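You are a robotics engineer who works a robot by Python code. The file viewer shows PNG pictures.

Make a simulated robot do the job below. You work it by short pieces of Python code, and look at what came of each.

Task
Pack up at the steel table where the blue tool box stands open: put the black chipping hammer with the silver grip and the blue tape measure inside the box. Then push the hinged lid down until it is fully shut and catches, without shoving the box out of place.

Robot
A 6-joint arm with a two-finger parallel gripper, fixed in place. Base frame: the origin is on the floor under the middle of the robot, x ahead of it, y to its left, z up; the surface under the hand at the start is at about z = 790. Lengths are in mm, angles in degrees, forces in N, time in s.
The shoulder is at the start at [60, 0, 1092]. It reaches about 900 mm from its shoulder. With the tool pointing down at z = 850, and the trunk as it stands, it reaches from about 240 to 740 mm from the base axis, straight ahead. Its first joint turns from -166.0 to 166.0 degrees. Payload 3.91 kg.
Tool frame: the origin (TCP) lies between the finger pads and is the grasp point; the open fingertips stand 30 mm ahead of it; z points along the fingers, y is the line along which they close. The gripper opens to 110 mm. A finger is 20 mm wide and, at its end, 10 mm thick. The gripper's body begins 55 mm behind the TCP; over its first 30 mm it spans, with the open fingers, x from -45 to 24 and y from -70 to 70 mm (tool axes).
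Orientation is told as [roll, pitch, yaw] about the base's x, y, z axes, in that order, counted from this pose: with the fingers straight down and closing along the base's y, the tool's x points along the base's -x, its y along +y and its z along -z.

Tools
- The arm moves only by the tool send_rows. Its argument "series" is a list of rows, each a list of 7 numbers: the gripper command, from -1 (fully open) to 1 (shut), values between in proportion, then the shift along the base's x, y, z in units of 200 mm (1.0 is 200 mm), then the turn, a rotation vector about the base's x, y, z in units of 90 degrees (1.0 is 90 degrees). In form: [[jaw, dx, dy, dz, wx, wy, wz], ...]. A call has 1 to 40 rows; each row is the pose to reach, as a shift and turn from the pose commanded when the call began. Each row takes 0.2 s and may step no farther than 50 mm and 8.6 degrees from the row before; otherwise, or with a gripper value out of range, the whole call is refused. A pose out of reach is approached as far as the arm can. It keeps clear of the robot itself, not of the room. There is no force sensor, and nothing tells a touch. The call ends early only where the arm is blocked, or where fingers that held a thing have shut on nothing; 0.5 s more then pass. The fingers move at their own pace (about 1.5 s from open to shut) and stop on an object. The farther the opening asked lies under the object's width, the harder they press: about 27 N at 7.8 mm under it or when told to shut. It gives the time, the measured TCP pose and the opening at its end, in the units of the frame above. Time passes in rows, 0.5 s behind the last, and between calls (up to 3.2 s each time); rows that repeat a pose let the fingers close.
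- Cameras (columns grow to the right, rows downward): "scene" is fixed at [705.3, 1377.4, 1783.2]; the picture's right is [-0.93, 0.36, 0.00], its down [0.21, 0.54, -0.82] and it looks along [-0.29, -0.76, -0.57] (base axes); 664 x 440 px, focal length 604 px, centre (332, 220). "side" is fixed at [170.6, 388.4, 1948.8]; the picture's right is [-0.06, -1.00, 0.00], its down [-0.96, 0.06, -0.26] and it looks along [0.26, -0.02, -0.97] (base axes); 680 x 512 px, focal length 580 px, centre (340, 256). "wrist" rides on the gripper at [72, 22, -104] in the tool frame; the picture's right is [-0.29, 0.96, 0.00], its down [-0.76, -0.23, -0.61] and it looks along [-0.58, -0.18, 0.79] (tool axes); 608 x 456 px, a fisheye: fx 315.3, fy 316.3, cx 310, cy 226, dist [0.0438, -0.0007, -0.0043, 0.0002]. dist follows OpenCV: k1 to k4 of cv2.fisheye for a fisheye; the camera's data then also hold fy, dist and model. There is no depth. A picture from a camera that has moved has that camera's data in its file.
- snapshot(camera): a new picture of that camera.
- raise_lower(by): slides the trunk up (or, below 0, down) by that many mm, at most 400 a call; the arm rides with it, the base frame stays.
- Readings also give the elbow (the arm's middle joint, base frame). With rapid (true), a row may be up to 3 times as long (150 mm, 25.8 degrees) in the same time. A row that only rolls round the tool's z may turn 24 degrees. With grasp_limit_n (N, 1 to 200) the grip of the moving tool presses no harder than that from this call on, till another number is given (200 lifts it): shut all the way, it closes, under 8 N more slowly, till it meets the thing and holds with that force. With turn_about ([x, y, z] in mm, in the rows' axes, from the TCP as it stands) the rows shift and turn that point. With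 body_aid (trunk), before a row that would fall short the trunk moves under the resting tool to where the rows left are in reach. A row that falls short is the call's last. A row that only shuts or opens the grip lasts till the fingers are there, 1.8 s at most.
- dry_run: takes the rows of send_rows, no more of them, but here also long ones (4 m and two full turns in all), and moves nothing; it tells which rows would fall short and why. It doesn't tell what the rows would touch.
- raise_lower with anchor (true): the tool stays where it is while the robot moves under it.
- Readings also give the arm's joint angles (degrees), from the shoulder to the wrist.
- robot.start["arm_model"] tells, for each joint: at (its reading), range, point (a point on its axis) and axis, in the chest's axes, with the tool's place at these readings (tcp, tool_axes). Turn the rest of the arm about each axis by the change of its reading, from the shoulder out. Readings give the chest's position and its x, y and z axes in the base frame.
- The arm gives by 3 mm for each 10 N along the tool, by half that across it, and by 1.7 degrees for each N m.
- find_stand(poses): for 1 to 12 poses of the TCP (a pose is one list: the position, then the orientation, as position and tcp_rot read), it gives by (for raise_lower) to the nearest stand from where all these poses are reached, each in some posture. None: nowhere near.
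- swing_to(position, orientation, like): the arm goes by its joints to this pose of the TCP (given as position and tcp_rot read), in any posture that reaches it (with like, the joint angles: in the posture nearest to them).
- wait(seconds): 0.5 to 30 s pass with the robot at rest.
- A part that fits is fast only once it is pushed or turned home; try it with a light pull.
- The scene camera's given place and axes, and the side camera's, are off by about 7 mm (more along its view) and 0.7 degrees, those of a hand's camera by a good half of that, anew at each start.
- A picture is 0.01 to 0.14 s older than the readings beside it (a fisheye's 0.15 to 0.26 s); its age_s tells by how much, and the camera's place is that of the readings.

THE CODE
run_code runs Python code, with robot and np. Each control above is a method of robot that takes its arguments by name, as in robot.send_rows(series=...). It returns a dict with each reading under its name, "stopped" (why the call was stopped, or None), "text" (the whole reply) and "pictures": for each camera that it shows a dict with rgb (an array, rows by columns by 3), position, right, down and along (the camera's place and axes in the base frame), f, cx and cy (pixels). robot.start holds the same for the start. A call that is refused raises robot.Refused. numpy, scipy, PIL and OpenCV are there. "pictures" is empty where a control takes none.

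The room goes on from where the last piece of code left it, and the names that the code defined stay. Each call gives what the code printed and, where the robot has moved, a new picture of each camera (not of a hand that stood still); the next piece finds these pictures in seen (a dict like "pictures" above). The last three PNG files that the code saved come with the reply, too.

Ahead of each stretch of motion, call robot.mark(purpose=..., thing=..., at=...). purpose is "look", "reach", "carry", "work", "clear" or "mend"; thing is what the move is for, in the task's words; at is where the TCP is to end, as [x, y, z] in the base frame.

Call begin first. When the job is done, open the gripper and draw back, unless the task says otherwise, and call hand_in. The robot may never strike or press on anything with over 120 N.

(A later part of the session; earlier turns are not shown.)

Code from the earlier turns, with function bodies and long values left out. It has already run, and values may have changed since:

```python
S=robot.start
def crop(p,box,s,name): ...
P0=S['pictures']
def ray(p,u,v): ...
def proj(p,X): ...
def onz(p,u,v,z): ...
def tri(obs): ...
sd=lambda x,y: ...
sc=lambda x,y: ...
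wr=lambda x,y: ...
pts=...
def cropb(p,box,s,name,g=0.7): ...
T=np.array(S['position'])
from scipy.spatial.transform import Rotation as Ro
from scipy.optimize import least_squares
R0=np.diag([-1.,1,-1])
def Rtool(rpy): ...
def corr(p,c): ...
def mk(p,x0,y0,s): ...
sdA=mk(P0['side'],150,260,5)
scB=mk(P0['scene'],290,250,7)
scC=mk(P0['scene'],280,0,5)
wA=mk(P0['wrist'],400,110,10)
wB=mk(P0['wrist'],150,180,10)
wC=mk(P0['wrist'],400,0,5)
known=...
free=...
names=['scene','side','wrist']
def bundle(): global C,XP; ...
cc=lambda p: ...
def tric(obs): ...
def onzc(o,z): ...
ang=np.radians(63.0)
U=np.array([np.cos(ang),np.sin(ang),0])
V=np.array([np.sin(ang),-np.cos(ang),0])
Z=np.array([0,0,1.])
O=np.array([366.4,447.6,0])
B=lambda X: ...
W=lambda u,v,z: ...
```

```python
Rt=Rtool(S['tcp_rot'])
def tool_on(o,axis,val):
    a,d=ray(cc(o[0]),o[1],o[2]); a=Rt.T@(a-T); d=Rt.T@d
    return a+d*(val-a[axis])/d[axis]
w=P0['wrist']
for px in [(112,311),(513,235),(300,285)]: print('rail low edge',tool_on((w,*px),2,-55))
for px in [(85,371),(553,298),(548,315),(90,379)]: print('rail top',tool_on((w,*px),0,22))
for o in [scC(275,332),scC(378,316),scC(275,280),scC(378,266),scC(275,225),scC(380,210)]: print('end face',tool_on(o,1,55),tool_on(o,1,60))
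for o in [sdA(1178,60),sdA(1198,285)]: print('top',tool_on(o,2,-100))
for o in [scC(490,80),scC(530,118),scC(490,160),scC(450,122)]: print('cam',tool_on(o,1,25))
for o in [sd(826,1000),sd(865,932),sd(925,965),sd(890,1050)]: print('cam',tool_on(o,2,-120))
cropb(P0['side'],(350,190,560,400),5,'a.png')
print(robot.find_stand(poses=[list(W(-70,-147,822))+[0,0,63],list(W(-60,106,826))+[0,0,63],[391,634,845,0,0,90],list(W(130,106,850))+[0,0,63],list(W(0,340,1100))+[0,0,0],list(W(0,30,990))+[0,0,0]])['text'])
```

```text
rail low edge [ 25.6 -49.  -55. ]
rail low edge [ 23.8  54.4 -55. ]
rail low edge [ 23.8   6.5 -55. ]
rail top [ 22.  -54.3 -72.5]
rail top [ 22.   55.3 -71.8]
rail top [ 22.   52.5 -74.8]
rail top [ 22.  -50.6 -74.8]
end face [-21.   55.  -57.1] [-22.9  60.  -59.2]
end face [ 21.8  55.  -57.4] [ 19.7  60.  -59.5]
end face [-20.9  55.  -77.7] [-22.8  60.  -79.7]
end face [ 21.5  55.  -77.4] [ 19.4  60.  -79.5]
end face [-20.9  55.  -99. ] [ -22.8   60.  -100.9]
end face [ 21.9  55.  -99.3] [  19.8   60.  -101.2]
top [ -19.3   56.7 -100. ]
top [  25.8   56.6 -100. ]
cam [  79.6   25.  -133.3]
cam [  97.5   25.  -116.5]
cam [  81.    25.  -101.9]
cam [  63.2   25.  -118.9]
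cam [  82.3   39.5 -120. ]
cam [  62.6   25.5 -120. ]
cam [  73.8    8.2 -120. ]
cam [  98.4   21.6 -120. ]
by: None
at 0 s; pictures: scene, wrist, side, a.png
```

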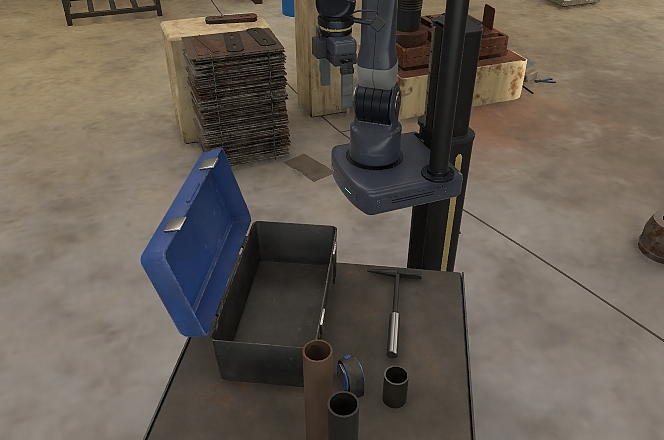

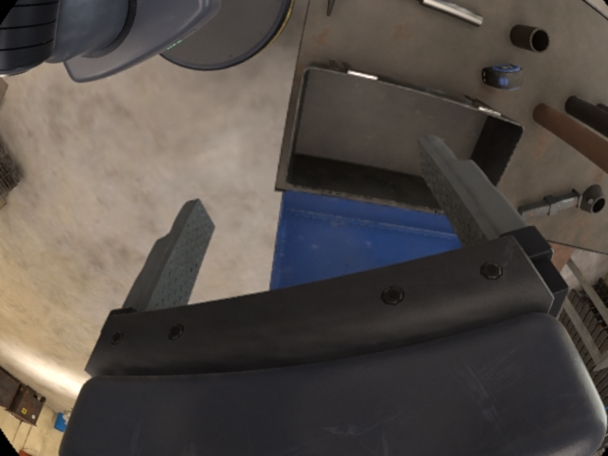

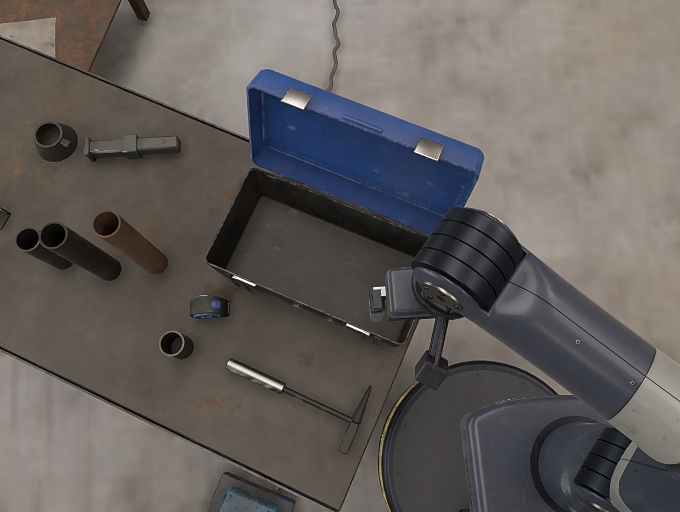

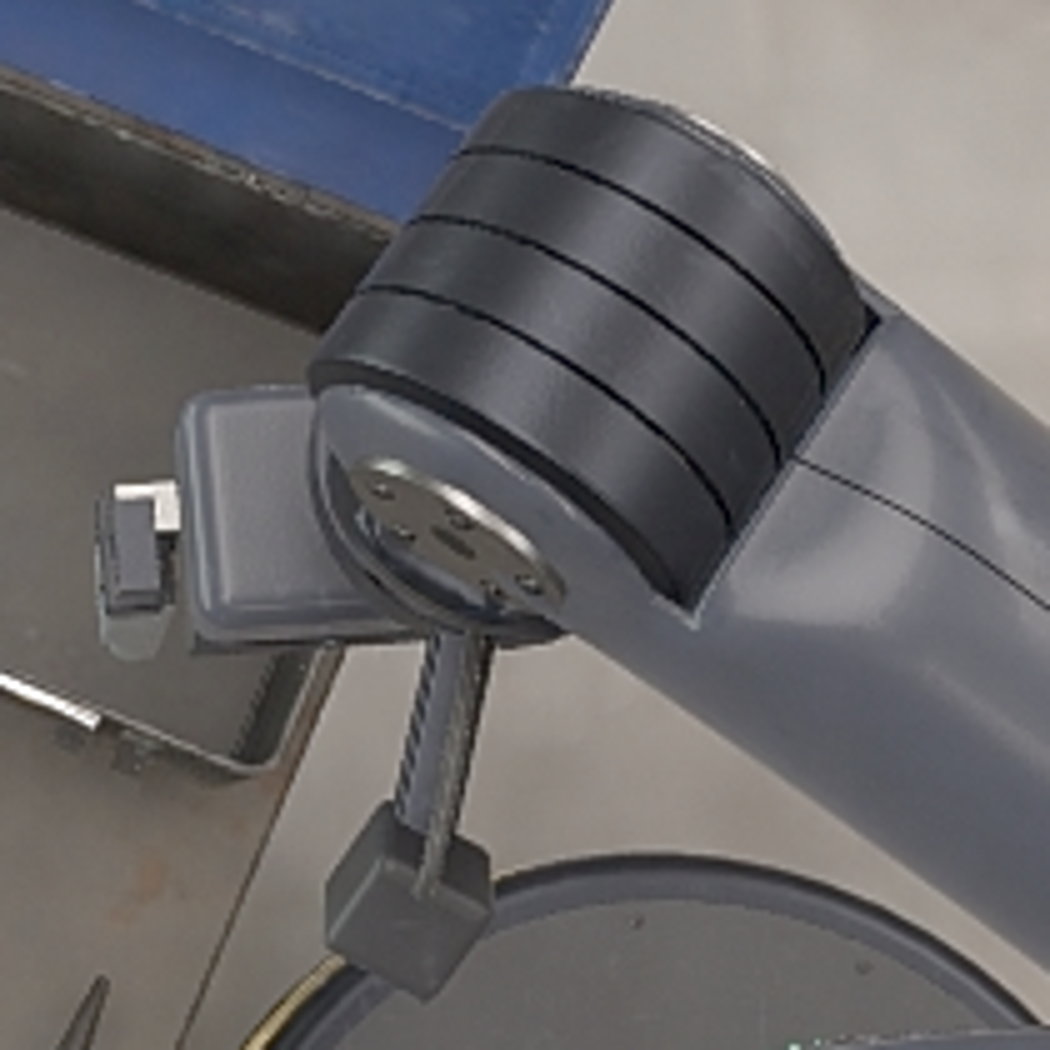

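```python
from scipy.interpolate import CubicSpline, PchipInterpolator
from scipy.spatial.transform import Slerp
cmdP=T.copy(); cmdR=Ro.from_euler('xyz',[0,0,0],degrees=True); cmdJ=-1.
jaw=lambda w:1-2*w/110
yawR=lambda y:Ro.from_euler('z',y,degrees=True)
def torows(poses,P=None,R=None):
    P=cmdP if P is None else P; R=cmdR if R is None else R
    return [[float(j)]+list(map(float,(np.array(p)-P)/200))+list(map(float,(r*R.inv()).as_rotvec()/(np.pi/2))) for p,r,j in poses]
def go(poses,**kw):
    global cmdP,cmdR,cmdJ,last
    last=robot.send_rows(series=torows(poses),**kw)
    print(last['text'])
    if last['stopped']:
        print('STOPPED',last['stopped']); cmdP=np.array(last['position']); cmdR=Ro.from_euler('xyz',last['tcp_rot'],degrees=True)
    else: cmdP,cmdR=np.array(poses[-1][0],float),poses[-1][1]
    cmdJ=poses[-1][2]
    print('cmd',cmdP,cmdR.as_euler('xyz',degrees=True))
    return last
def bez(ctrl,t):
    c=np.array(ctrl,float)
    while len(c)>1: c=c[:-1]*(1-t)+c[1:]*t
    return c[0]
def ease(t,a=0.3):
    v=1/(1-a)
    return v*t*t/(2*a) if t<a else (1-v*(1-t)**2/(2*a) if t>1-a else v*(t-a/2))
def rounded(wp,rad):
    wp=[np.array(p,float) for p in wp]; out=[wp[0]]
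    for i in range(1,len(wp)-1):
        a,b=wp[i-1]-wp[i],wp[i+1]-wp[i]; r=rad[i-1] if hasattr(rad,'__len__') else rad
        out+=[bez([wp[i]+a/np.linalg.norm(a)*r,wp[i],wp[i]+b/np.linalg.norm(b)*r],t) for t in np.linspace(0,1,20)]
    return np.array(out+[wp[-1]])
def along(curve,n,R1,j1,rw=(0,1),jw=(0,1),R=None,j0=None):
    R=cmdR if R is None else R; j0=cmdJ if j0 is None else j0
    s=np.r_[0,np.cumsum(np.linalg.norm(np.diff(curve,axis=0),axis=1))]; s/=s[-1]
    dv=(R1*R.inv()).as_rotvec(); out=[]
    for i in range(1,n+1):
        e=ease(i/n); p=np.array([np.interp(e,s,curve[:,k]) for k in range(3)])
        fr=np.clip((e-rw[0])/(rw[1]-rw[0]),0,1); fj=np.clip((e-jw[0])/(jw[1]-jw[0]),0,1)
        out.append((p,Ro.from_rotvec(dv*fr)*R,j0+(j1-j0)*fj))
    return out
def steps(poses):
    ps=[(cmdP,cmdR,0)]+poses
    print('rows',len(poses),'max step',max(np.linalg.norm(b[0]-a[0]) for a,b in zip(ps,ps[1:])),max(np.degrees((b[1]*a[1].inv()).magnitude()) for a,b in zip(ps,ps[1:])))
G=W(-72,-147.3,822)
pre=G+[0,0,65]
cur=np.array([bez([cmdP,pre+[0,0,200],pre],t) for t in np.linspace(0,1,60)])
ps=along(cur,14,yawR(62),jaw(50),rw=(0,.9),jw=(0,.9)); steps(ps)
d=robot.dry_run(series=torows(ps+[(G,yawR(62),0)])); print(d['text'])
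robot.mark(purpose='reach',thing='black chipping hammer with the silver grip',at=list(map(float,G)))
go(ps);
```

```text
rows 14 max step 46.30068500046185 7.0294784580498995
every row is in reach
time_s: 3.9
position: [202.9, 450.6, 886.3]
tcp_rot: [0.0, 0.0, 62.0]
grip_width: 50.6
joint angles: [-72.3, 49.3, 0.0, 86.1, 0.0, 44.5, 10.4]
elbow: [135.7, 243.3, 1352.4]
joints allow a turn about the tool's z of: [160.0, -180.0]
trunk travel left (down, up): [-532.0, 58.0]
chest position: [-0.1, 1.7, 1092.4]
chest axes: [[1.0, 0.0, -0.0001], [0.0, 1.0, -0.0016], [0.0001, 0.0016, 1.0]]
cmd [202.5 450.3 887. ] [ 0.  0. 62.]
at 4 s; pictures: scene, wrist, side
```

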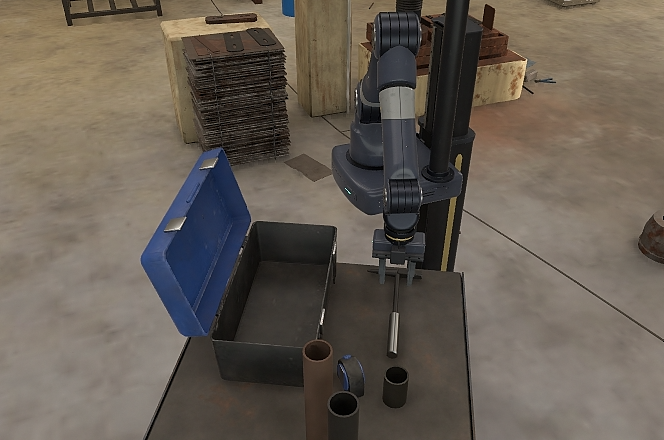

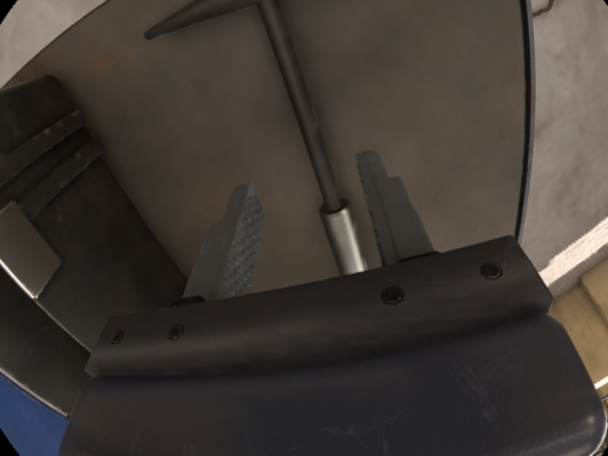

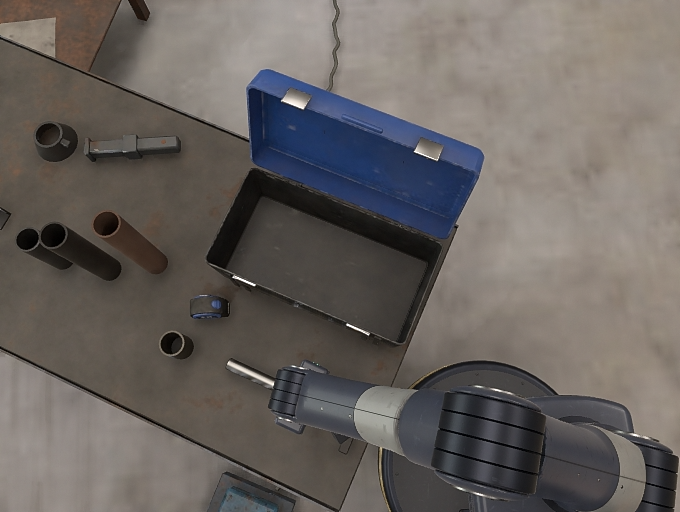

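```python
def keep():
    D={k:dict(v) for k,v in seen.items()}
    for k in D: D[k]['name']=k
    return D
P1=keep()
print(P1['wrist']['position'])
for nm,X in {'tip':XP['ham_tip'],'gs':W(-21.4,-145.9,801),'shaft_head':W(-165,-149.5,800),'G':W(-72,-147.3,800),'latchR':XP['latchR']}.items(): print(nm,proj(cc(P1['wrist']),X))
Rt1=Rtool(last['tcp_rot']);T1=np.array(last['position'])
for y in(-30,30): print((proj(cc(P1['scene']),T1+Rt1@[-10,y,30])+.5-[350,220])*8)
cropb(P1['wrist'],(120,0,440,290),4,'a.png')
cropb(P1['scene'],(350,220,450,370),8,'b.png')
```

```text
[149.4 397.1 990.5]
tip [143.8  30.4]
gs [330.2 201.8]
shaft_head [261.7 -10.8]
G [310.4 136.6]
latchR [  1.9 261.2]
[265.1 512.2]
[476.4 529.3]
at 4 s; pictures: a.png, b.png
```

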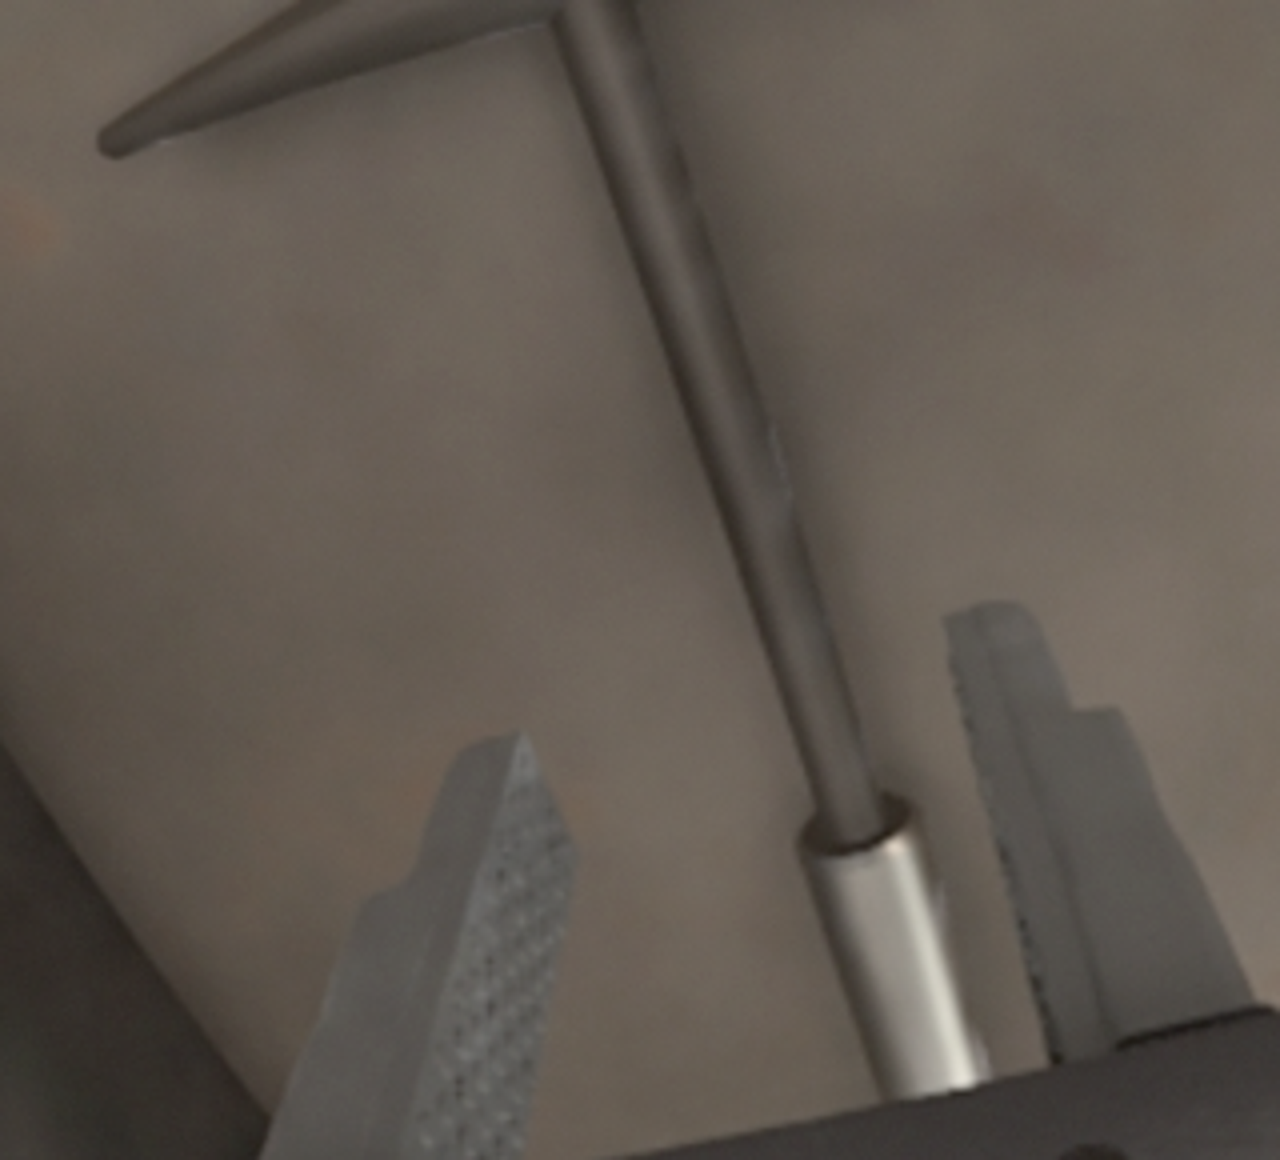

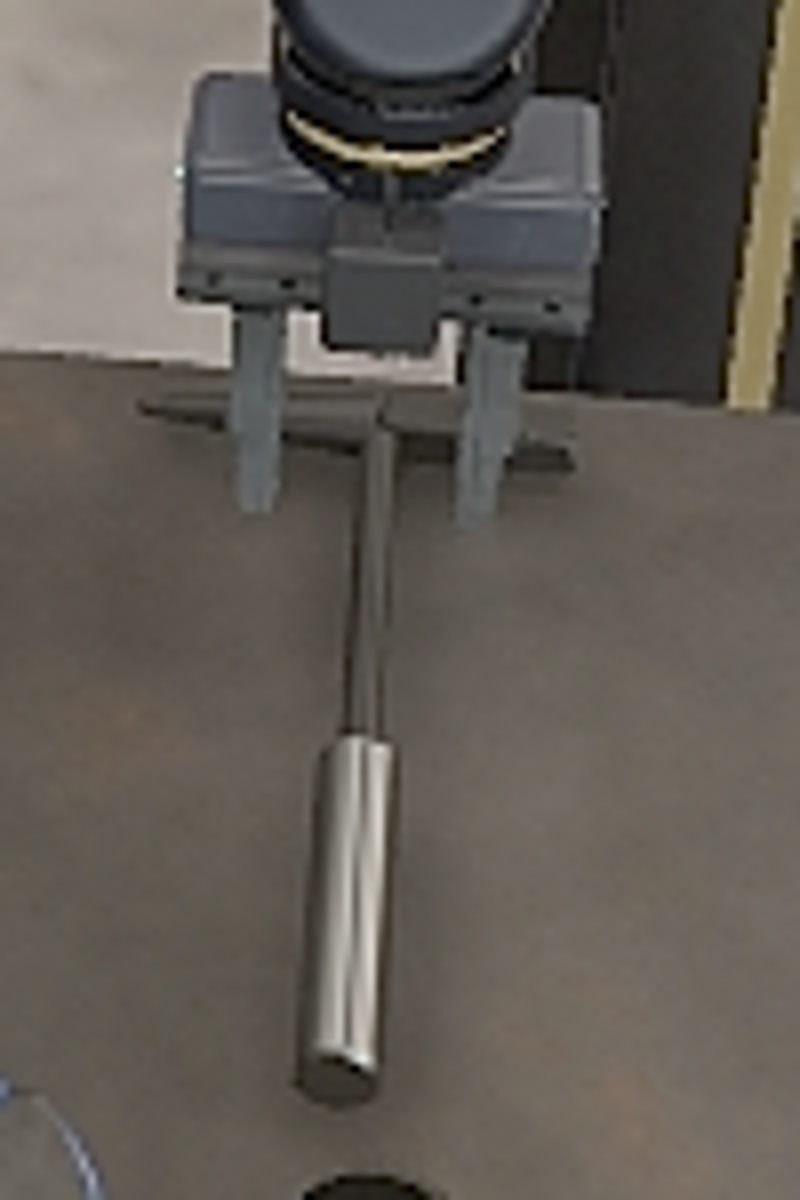

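```python
w1=mk(P1['wrist'],120,0,4); s1=mk(P1['scene'],350,220,8)
known+=[(T1+Rt1@[-10,-30.3,30],s1(255,514)),(T1+Rt1@[-10,30.3,30],s1(474,527)),
 (T1+Rt1@[10,-25.3,30],w1(524,730)),(T1+Rt1@[-10,-25.3,30],w1(578,852)),(T1+Rt1@[10,25.3,30],w1(944,617))]
free['ham_tip'].append(w1(103,146))
free['grip_start']=[sdA(668,642),scB(735,448),w1(855,826),wC(112,2)]
bundle()
for k in XP: print(k,B(XP[k]))
for o in [w1(600,40),w1(690,300),w1(785,600),w1(845,800)]: print(B(onzc(o,XP['grip_start'][2])))
```

```text
scene [-0.09, 2.13, 1.83, -0.64, -0.37, -0.03]
side [4.49, -2.02, 2.73, -0.01, -0.24, 0.49]
wrist [0.09, -0.84, 1.33, 0.05, 0.11, 0.02]
rms 1.1004772977980828
ham_tip [220.7 330.4 799.3]
grip_end [280.7 603.6 803.2]
tape_btn [388.9 614.2 851.2]
pipe_s_top [318.8 696.3 857.2]
latchL [416.7 549.4 912.6]
latchR [314.7 349.7 912.6]
lidlatchL [ 658.9  425.9 1121.2]
lidlatchR [ 557.4  226.1 1121.7]
brown_top [ 495.7  749.8 1050.5]
chisel [100.6 391.4 799.3]
grip_start [225.1 497.1 804. ]
ham_tip [-170.5  -76.6  799.3]
grip_end [ 100.1 -147.1  803.2]
tape_btn [158.7 -55.6 851.2]
pipe_s_top [ 200.  -155.3  857.2]
latchL [113.5  -1.4 912.6]
latchR [-110.7   -1.6  912.6]
lidlatchL [ 113.4  270.5 1121.2]
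lidlatchR [-110.7  270.7 1121.7]
brown_top [ 328.   -22.  1050.5]
chisel [-170.8 -211.3  799.3]
grip_start [ -20.1 -148.4  804. ]
[-153.4 -151.4  804. ]
[-114.5 -150.9  804. ]
[ -65.  -149.5  804. ]
[ -25.9 -148.3  804. ]
at 4 s; pictures: none, as the robot has not moved
```

```python
G=W(-71,-149.7,824.5)
robot.mark(purpose='reach',thing='black chipping hammer with the silver grip',at=list(map(float,G)))
ps=along(np.array([cmdP,G]),5,cmdR,jaw(36))+[(G,cmdR,1.)]
go(ps)
if 6<last['grip_width']<16 and not last['stopped']:
    O=(XP['latchL']+XP['latchR'])/2*[1,1,0]
    HP=W(-60,90,830)
    robot.mark(purpose='carry',thing='black chipping hammer with the silver grip',at=list(map(float,HP)))
    go(along(np.array([cmdP,cmdP+[0,0,70]]),5,cmdR,1.))
```

```text
time_s: 5.9
position: [201.6, 451.7, 825.0]
tcp_rot: [-0.2, 0.2, 61.9]
grip_width: 11.5
joint angles: [-72.5, 57.2, 0.0, 84.8, -0.1, 38.1, 10.6]
elbow: [144.5, 275.0, 1313.7]
joints allow a turn about the tool's z of: [160.0, -180.0]
trunk travel left (down, up): [-532.0, 58.0]
chest position: [-0.1, 1.7, 1092.5]
chest axes: [[1.0, 0.0, -0.0001], [0.0, 1.0, -0.0016], [0.0001, 0.0016, 1.0]]
cmd [200.8 452.3 824.5] [ 0.  0. 62.]
time_s: 7.4
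position: [202.4, 451.7, 894.1]
tcp_rot: [-0.2, 0.3, 61.9]
grip_width: 11.5
joint angles: [-72.5, 48.5, 0.0, 85.7, 0.0, 46.0, 10.6]
elbow: [138.2, 241.0, 1355.7]
joints allow a turn about the tool's z of: [160.0, -180.0]
trunk travel left (down, up): [-532.0, 58.0]
chest position: [-0.0, 1.9, 1092.4]
chest axes: [[1.0, 0.0, -0.0002], [0.0, 1.0, -0.0018], [0.0002, 0.0018, 1.0]]
cmd [200.8 452.3 894.5] [ 0.  0. 62.]
at 7 s; pictures: scene, wrist, side
```

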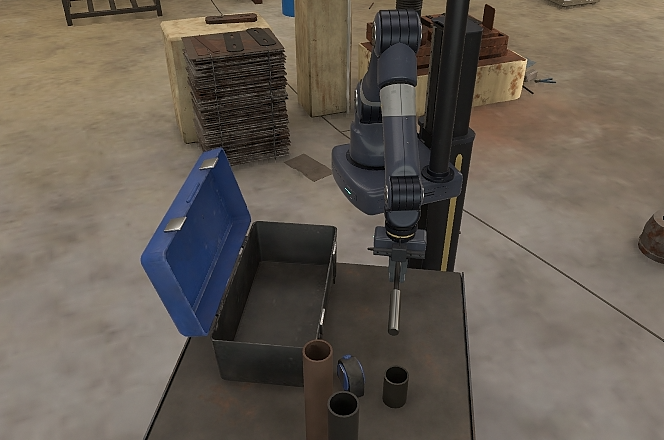

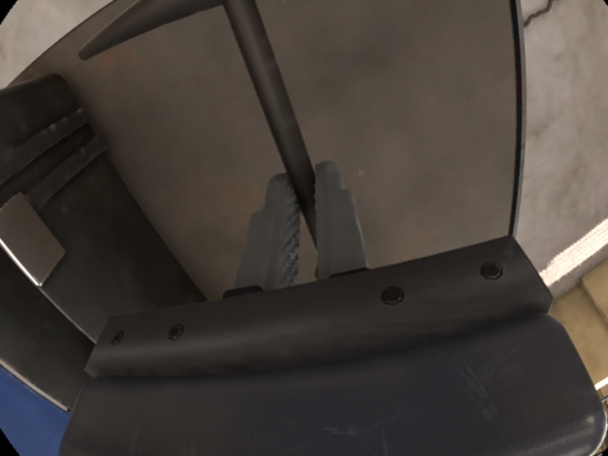

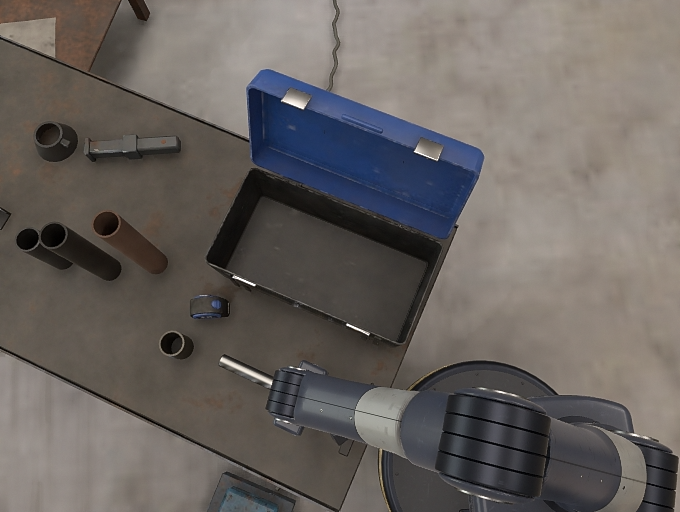

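```python
P2=keep()
print('grip end',*tric([(P2['side'],221,359.5),(P2['scene'],393,331)]),XP['grip_end'])
print('tip',*tric([(P2['wrist'],81,55),(P2['scene'],367.5,249.5)]),XP['ham_tip'])
cropb(P2['side'],(195,150,465,360),5,'a.png',0.55)
cropb(P2['scene'],(200,210,350,400),6,'b.png',0.55)
```

```text
grip end [281.5 601.9 871.3] [0.2 0.2] [280.7 603.6 803.2]
tip [221.8 330.9 867.7] [1. 1.] [220.7 330.4 799.3]
at 7 s; pictures: a.png, b.png
```

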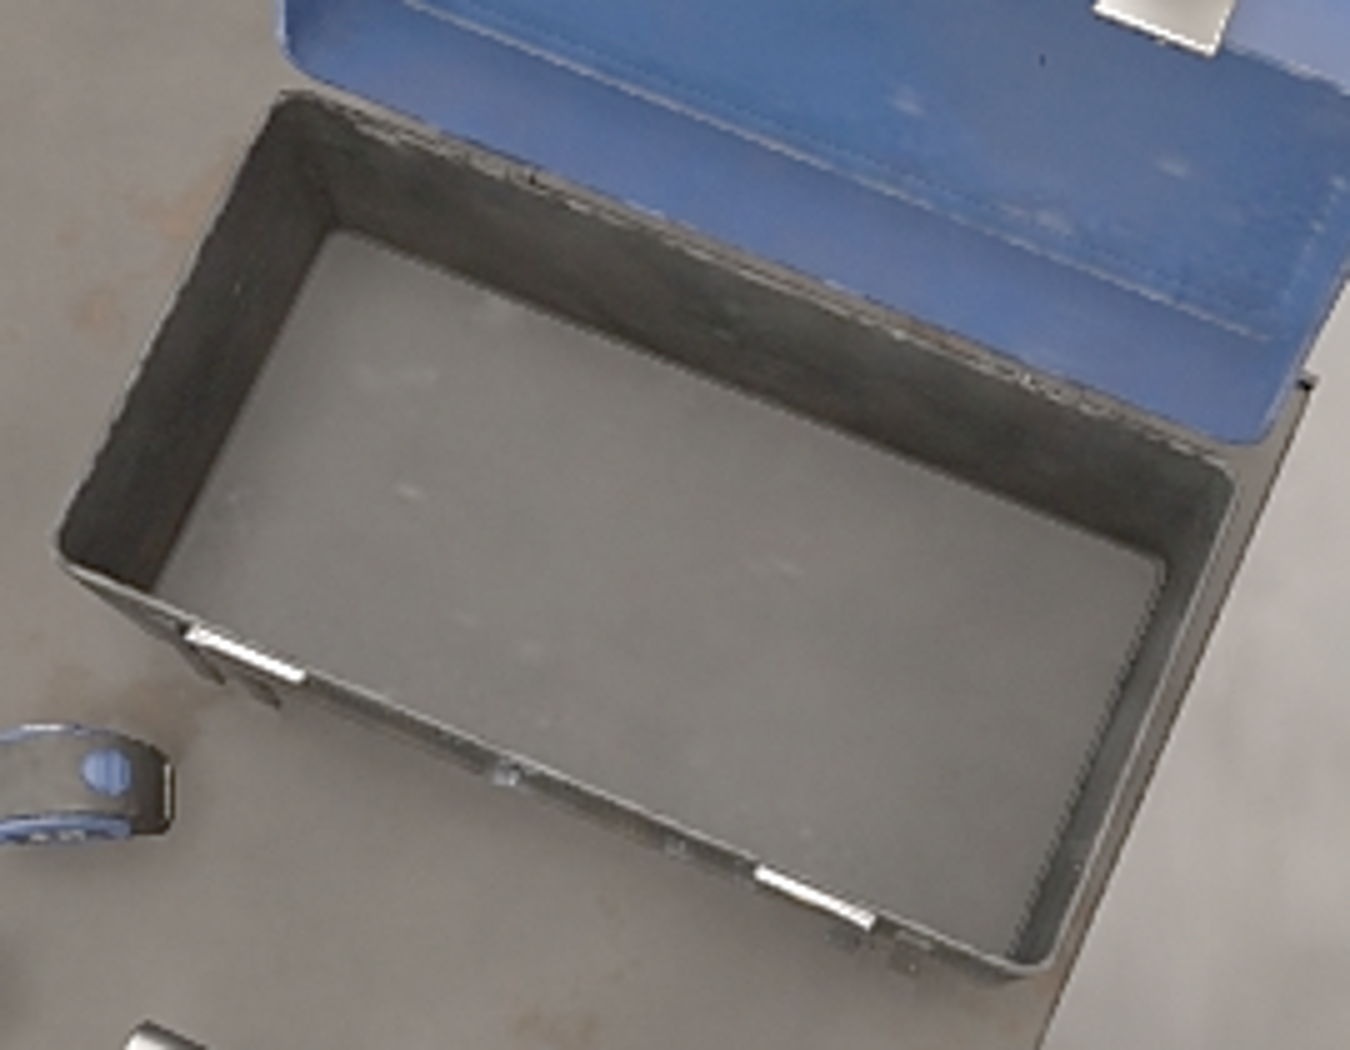

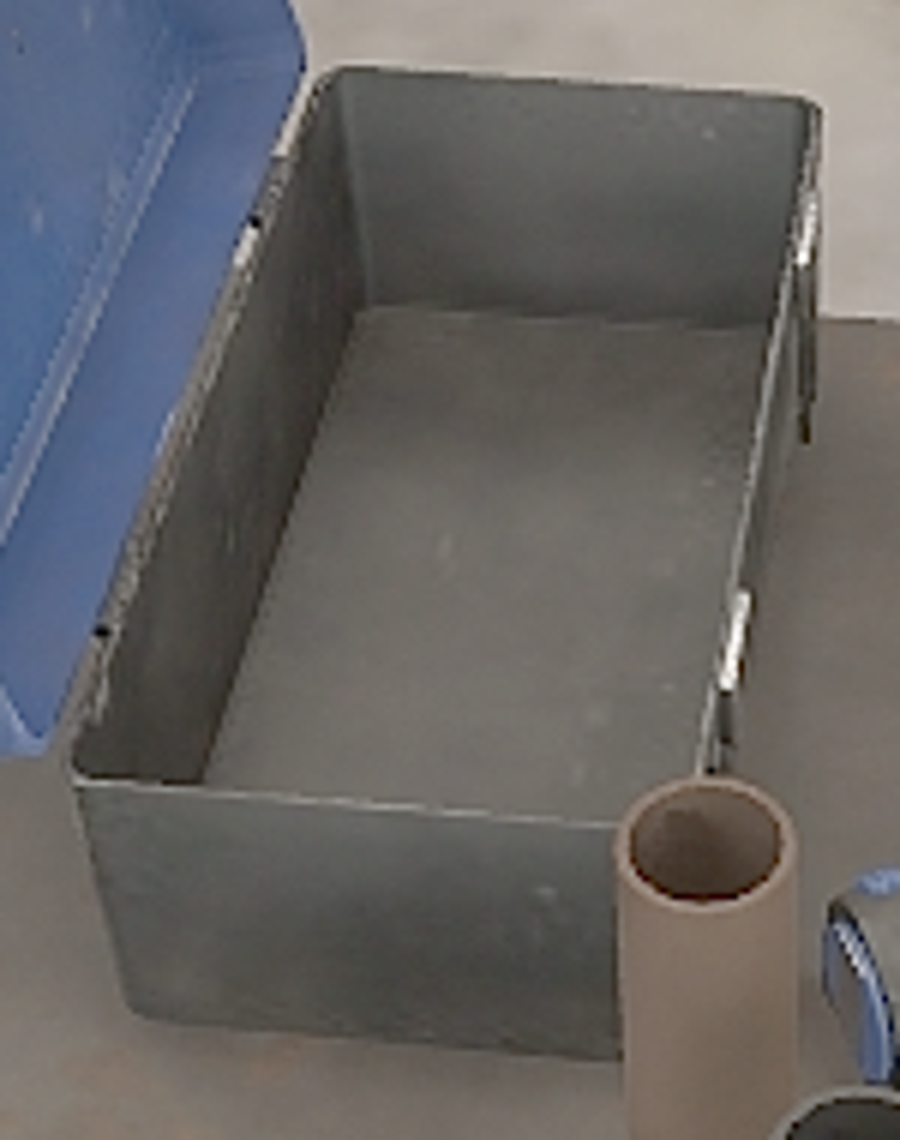

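```python
a2=mk(P2['side'],195,150,5); b2=mk(P2['scene'],200,210,6)
for o in [[a2(1163,565),b2(362,309)],[a2(787,570),b2(445,545)],[a2(805,832),b2(708,482)],[a2(530,650),b2(595,715)]]:
    X,e=tric(o); print(B(X),e)
for o in [a2(338,231),a2(160,590),a2(1010,950),a2(750,398)]: print(B(onzc(o,795)))
for o in [b2(400,1037),b2(135,1012)]: print(B(onzc(o,791)))
for o in [b2(400,806),a2(1150,700),a2(170,310),a2(600,805),b2(580,80)]: print(B(onzc(o,912)))
```

```text
[-187.3  198.9  792.8] [0.5 0.5]
[-46.3 136.1 794. ] [0.4 0.4]
[-94.9  38.7 792.9] [0.2 0.2]
[ 37.1  63.9 793. ] [0. 0.]
[186.  197.4 795. ]
[186.5  27.  795. ]
[-187.8   27.   795. ]
[ -3.5 197.5 795. ]
[191.  107.1 791. ]
[190.2 199.6 791. ]
[196.9  97.7 912. ]
[-196.8  114.   912. ]
[197.2 109.3 912. ]
[-28.5   0.3 912. ]
[-199.9  102.7  912. ]
at 7 s; pictures: none, as the robot has not moved
```

```python
HP=W(-58,90,828)
top=lambda p,z:np.array([p[0],p[1],z])
cur=rounded([cmdP,top(cmdP,995),top(HP,995),HP+[0,0,5]],[90,90])
ps=along(cur,17,yawR(66),1.,rw=(0,.6))+[(HP+[0,0,2],yawR(66),1.),(HP,yawR(66),1.)]; steps(ps)
print(robot.dry_run(series=torows(ps))['text'])
robot.mark(purpose='carry',thing='black chipping hammer with the silver grip',at=list(map(float,HP)))
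go(ps);
```

```text
rows 19 max step 36.403468100936784 0.5602240896358663
every row is in reach
time_s: 11.4
position: [420.8, 356.2, 829.5]
tcp_rot: [0.2, 0.0, 66.1]
grip_width: 11.5
joint angles: [-44.5, 59.7, 0.0, 77.4, 0.3, 42.9, -21.8]
elbow: [273.9, 207.8, 1302.6]
joints allow a turn about the tool's z of: [190.0, -150.0]
trunk travel left (down, up): [-532.0, 58.0]
chest position: [0.7, 1.6, 1091.4]
chest axes: [[1.0, 0.0, -0.0007], [0.0, 1.0, -0.0015], [0.0007, 0.0015, 1.0]]
cmd [419.5 357.  828. ] [ 0.  0. 66.]
at 11 s; pictures: scene, wrist, side
```

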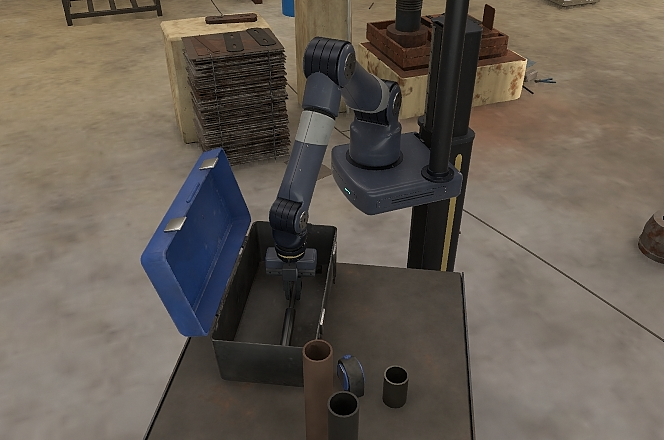

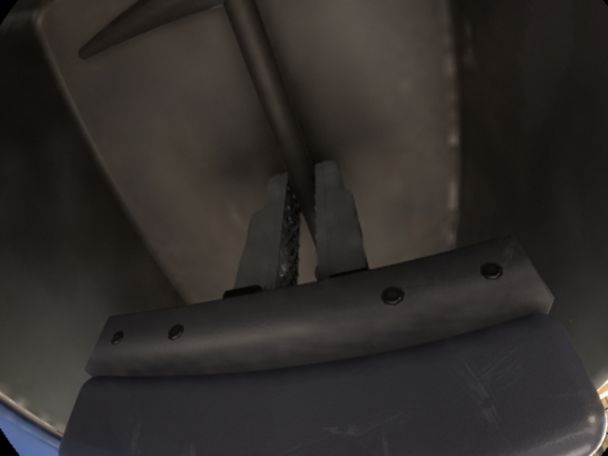

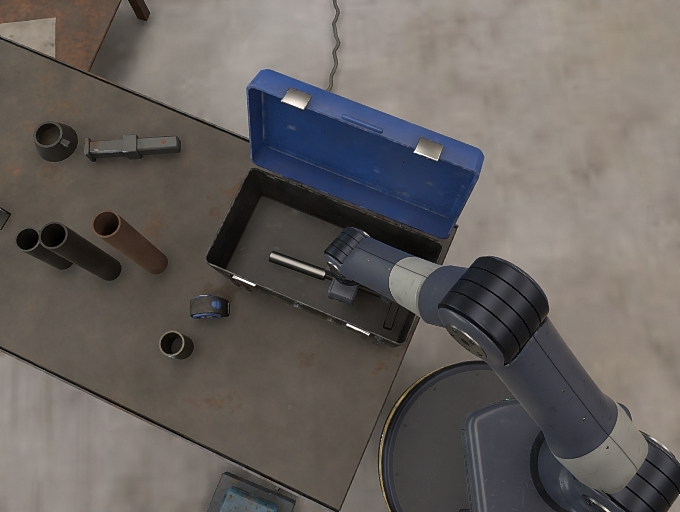

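```python
P3=keep()
cropb(P3['side'],(180,280,245,330),16,'a.png')
cropb(P3['scene'],(325,345,380,405),16,'b.png')
for o,z in [(sdA(201,200),825),(sdA(202,280),825),(sdA(398,200),797),(sdA(398,280),797),(sdA(280,175),848),(sdA(280,265),852),(sdA(285,295),800)]:
    X=onzc(o,z);print(X,B(X))
def leanR(yaw,tx,ty): return Ro.from_rotvec(np.radians([tx,-ty,0]))*yawR(yaw)
for tx,ty in [(0,0),(6,3),(8,3),(9,4),(12,3)]:
    R=leanR(90,tx,ty); M=R.as_matrix()@R0
    TG=np.array([390.5,638,836])-M@[0,0,18]
    print(tx,ty,TG,'corner',B(TG+M@[24,-55,-55]),B(TG+M@[24,-55,-75]),'wrist d',np.linalg.norm(TG+M@[0,0,-205]-[60,0,1092]),robot.dry_run(series=torows([(top(cmdP,1000),cmdR,0),(top(TG,1000),R,0),(top(TG,930),R,0),(TG,R,0)]))['text'])
```

```text
[406.7 671.1 825. ] [216. -64. 825.]
[374.9 670.7 825. ] [201.2 -92.2 825. ]
[407.1 598.9 797. ] [151.9 -30.9 797. ]
[374.6 599.5 797. ] [137.6 -60.1 797. ]
[409.6 634.7 848. ] [184.9 -44.9 848. ]
[373.8 634.  852. ] [168.  -76.5 852. ]
[371.1 644.  800. ] [175.7 -83.5 800. ]
0 0 [390.5 638.  854. ] corner [182.8  -3.5 909. ] [182.8  -3.5 929. ] wrist d 719.2796743965451 would fall short: row 2, 3, 4 (row 2: joint 3 at its end (1 is at the shoulder); short by 33.0 mm and 3.0 degrees; no clear posture reaches the last pose from here; it does with the tool turned by [30.0, 0.0, 0.0] degrees about the base axes; with body_aid the robot looks for a place from which the rows are in reach)
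6 3 [389.6 636.1 853.9] corner [174.2  -3.5 908.9] [171.9  -3.5 928.7] wrist d 693.335962982913 every row is in reach
8 3 [389.6 635.5 853.8] corner [172.   -2.3 907.7] [169.1  -2.  927.5] wrist d 686.5548974398243 every row is in reach
9 4 [389.2 635.2 853.7] corner [170.3  -2.9 908. ] [166.9  -2.7 927.7] wrist d 681.416875426901 every row is in reach
12 3 [389.6 634.3 853.6] corner [167.7  -0.1 905.2] [163.6   0.9 924.7] wrist d 673.2173966258325 every row is in reach
at 11 s; pictures: scene, wrist, side, a.png, b.png
```

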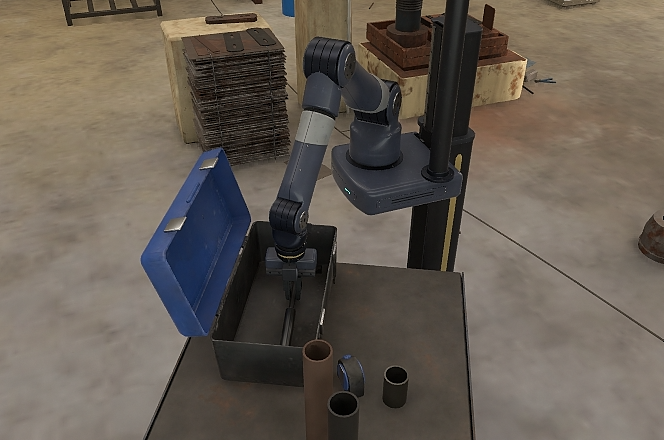

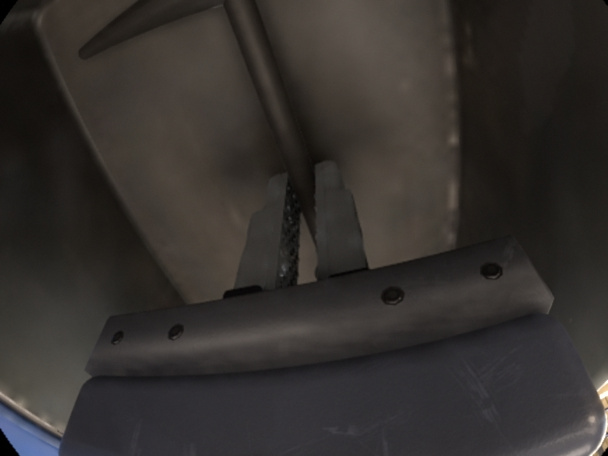

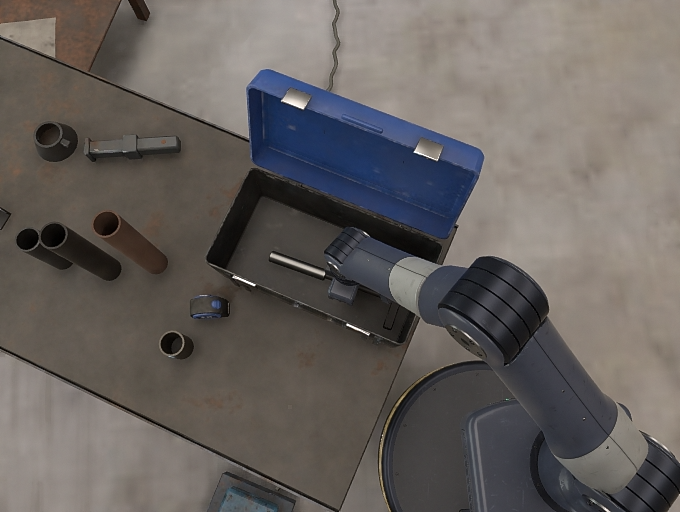

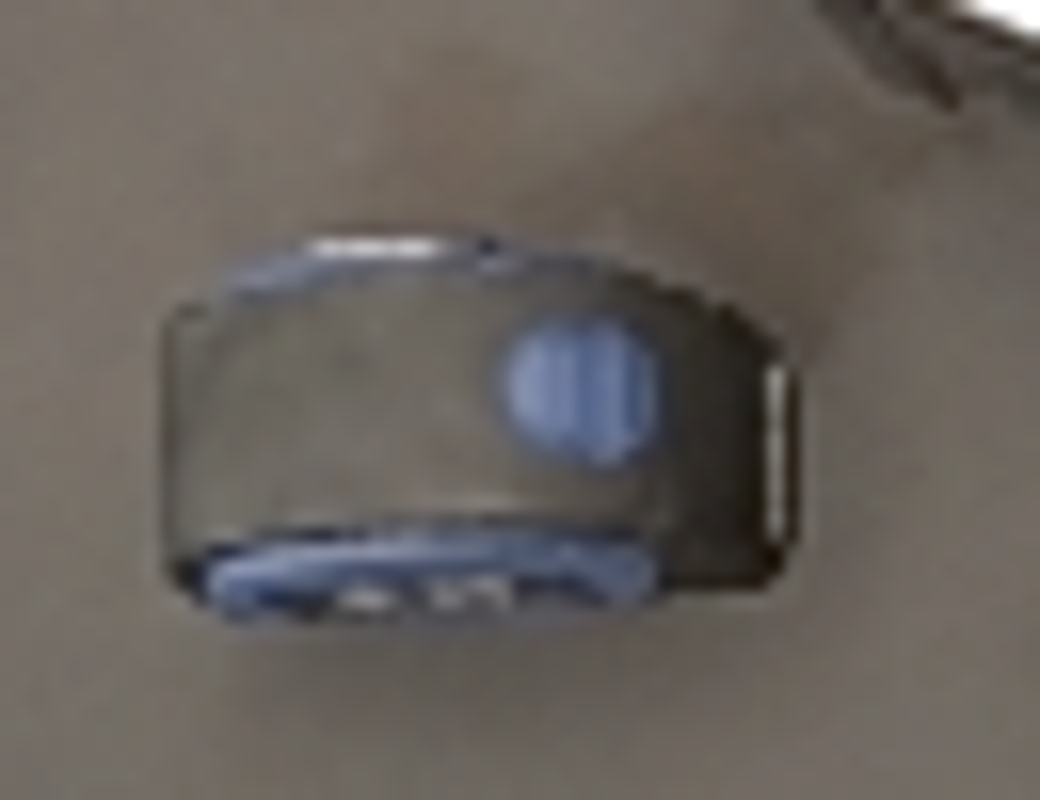

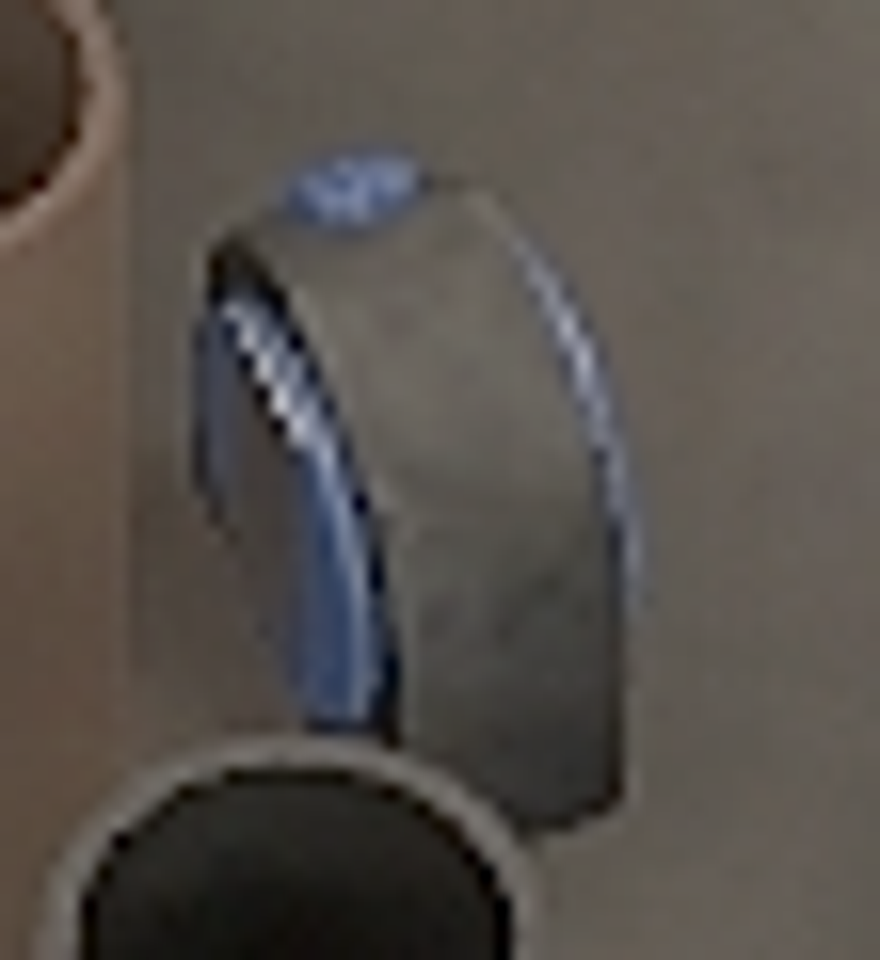

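```python
RT=leanR(90,7.5,3); MT=RT.as_matrix()@R0
TG=np.array([390.5,638,841])-MT@[0,0,18]
pre=TG-MT@[0,0,55]
up=top(cmdP,985); over=TG-MT@[0,0,127]
cur=rounded([cmdP,up,over,pre],[85,55])
ps=along(cur,17,RT,jaw(66),rw=(.25,.9),jw=(.1,.7),j0=jaw(36)); steps(ps)
print(robot.dry_run(series=torows(ps))['text'])
robot.mark(purpose='clear',thing='black chipping hammer with the silver grip',at=list(map(float,cmdP)))
go([(cmdP,cmdR,jaw(36))])
robot.mark(purpose='reach',thing='blue tape measure',at=list(map(float,TG)))
go(ps);
```

```text
rows 17 max step 37.27926323257028 3.271364969949464
every row is in reach
time_s: 12.8
position: [420.5, 357.1, 827.8]
tcp_rot: [0.2, 0.1, 66.1]
grip_width: 35.5
joint angles: [-44.6, 59.9, 0.0, 77.3, 0.3, 42.8, -21.7]
elbow: [272.6, 209.6, 1299.6]
joints allow a turn about the tool's z of: [190.0, -150.0]
trunk travel left (down, up): [-532.0, 58.0]
chest position: [0.7, 1.6, 1091.3]
chest axes: [[1.0, 0.0, -0.0007], [0.0, 1.0, -0.0014], [0.0007, 0.0014, 1.0]]
cmd [419.5 357.  828. ] [ 0.  0. 66.]
time_s: 16.7
position: [386.6, 630.2, 913.0]
tcp_rot: [-2.7, -7.8, 89.8]
grip_width: 65.7
joint angles: [-62.2, 78.2, 0.0, 20.1, 1.1, 73.4, -27.7]
elbow: [221.0, 307.9, 1197.3]
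joints allow a turn about the tool's z of: [200.0, -140.0]
trunk travel left (down, up): [-532.0, 58.0]
chest position: [0.4, 2.6, 1091.5]
chest axes: [[1.0, 0.0, -0.0005], [0.0, 1.0, -0.002], [0.0005, 0.002, 1.0]]
cmd [386.7 628.5 913.3] [-3.  -7.5 90.2]
at 17 s; pictures: scene, wrist, side
```

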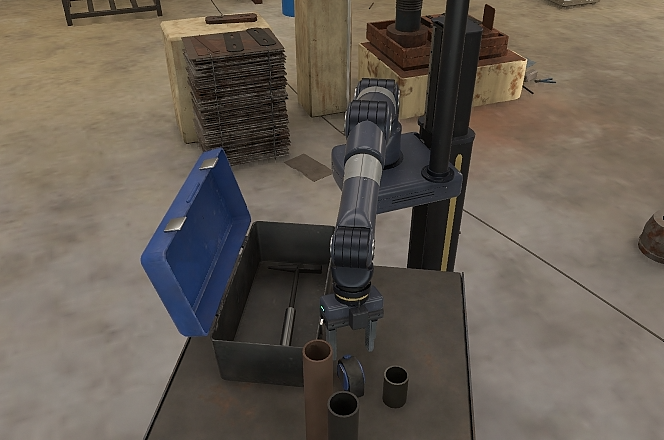

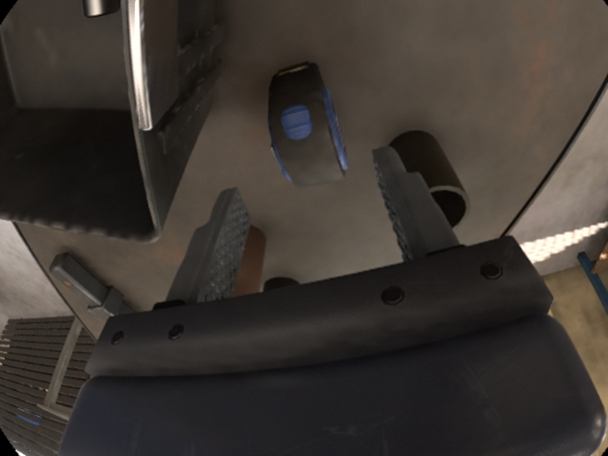

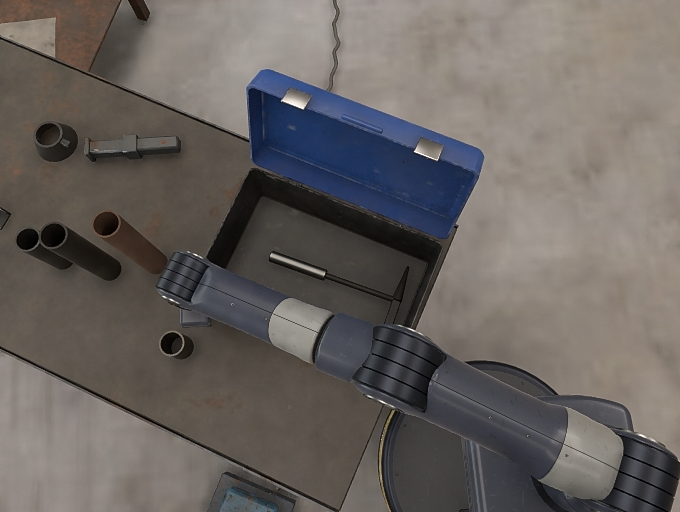

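```python
P4=keep(); w4=P4['wrist']
cropb(w4,(100,30,400,260),4,'a.png')
print(tric(free['tape_btn']+[(w4,297,122)]))
for px in [(155,222),(141,160),(133,100),(100,234)]: print('rim',B(onzc((w4,*px),912)))
for px,z in [((275,72),797),((315,62),797),((296,185),845),((341,177),845),((297,122),852),((270,140),850),((340,135),845)]: print('tape',onzc((w4,*px),z))
for px in [(270.5,256),(398,299)]: print('hammer',B(onzc((P4['side'],*px),807)))
```

```text
(array([389.1, 614.6, 851.7]), array([0.5, 0.3, 1.2, 1.2]))
rim [184.    3.9 912. ]
rim [150.9   4.2 912. ]
rim [126.4   3.5 912. ]
rim [198.5  37.6 912. ]
tape [402.6 601.1 797. ]
tape [375.6 602.5 797. ]
tape [405.8 660.8 845. ]
tape [376.8 662.8 845. ]
tape [389.7 615.6 852. ]
tape [408.  622.5 850. ]
tape [370.3 633.6 845. ]
hammer [111.4  82.2 807. ]
hammer [-160.1  101.3  807. ]
at 17 s; pictures: a.png
```

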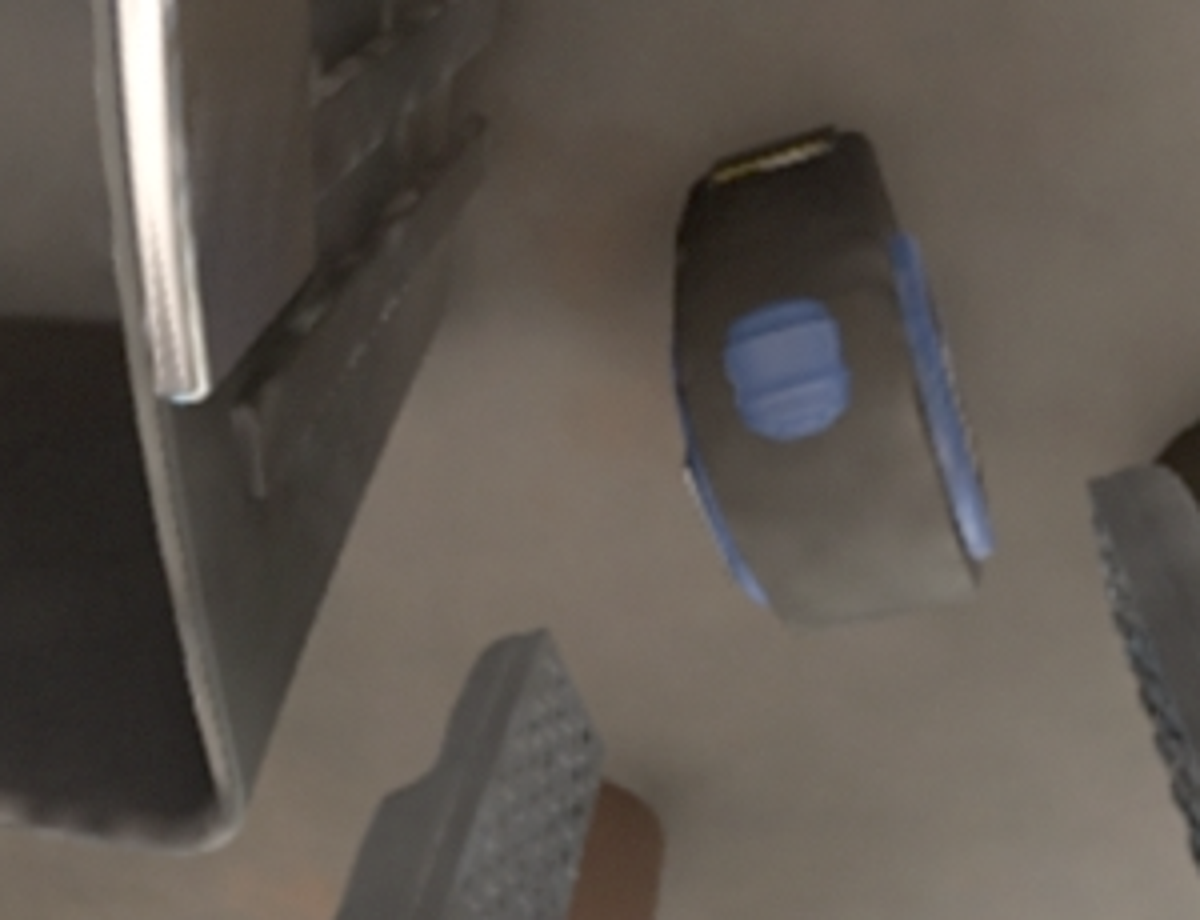

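```python
RT=leanR(88,7.5,2.5); MT=RT.as_matrix()@R0
TG=np.array([390.5,637.5,837])-MT@[0,0,18]
print(B(TG+MT@[24,-55,-55]))
ps=along(np.array([cmdP,TG]),5,RT,jaw(58))+[(TG,RT,1.)]
d=robot.dry_run(series=torows(ps))['text'];print(d)
assert 'every row' in d
robot.mark(purpose='reach',thing='blue tape measure',at=list(map(float,TG)))
go(ps);
```

```text
[170.4  -1.7 908.3]
every row is in reach
time_s: 19.6
position: [389.8, 633.1, 853.6]
tcp_rot: [-2.1, -7.5, 88.1]
grip_width: 31.9
joint angles: [-62.1, 85.3, 0.0, 15.6, 1.5, 71.2, -26.3]
elbow: [228.1, 317.0, 1151.7]
joints allow a turn about the tool's z of: [190.0, -140.0]
trunk travel left (down, up): [-532.0, 58.0]
chest position: [0.5, 2.8, 1091.5]
chest axes: [[1.0, 0.0, -0.0006], [0.0, 1.0, -0.0022], [0.0006, 0.0022, 1.0]]
cmd [389.7 635.2 854.8] [-2.2 -7.6 88.1]
at 20 s; pictures: scene, wrist, side
```

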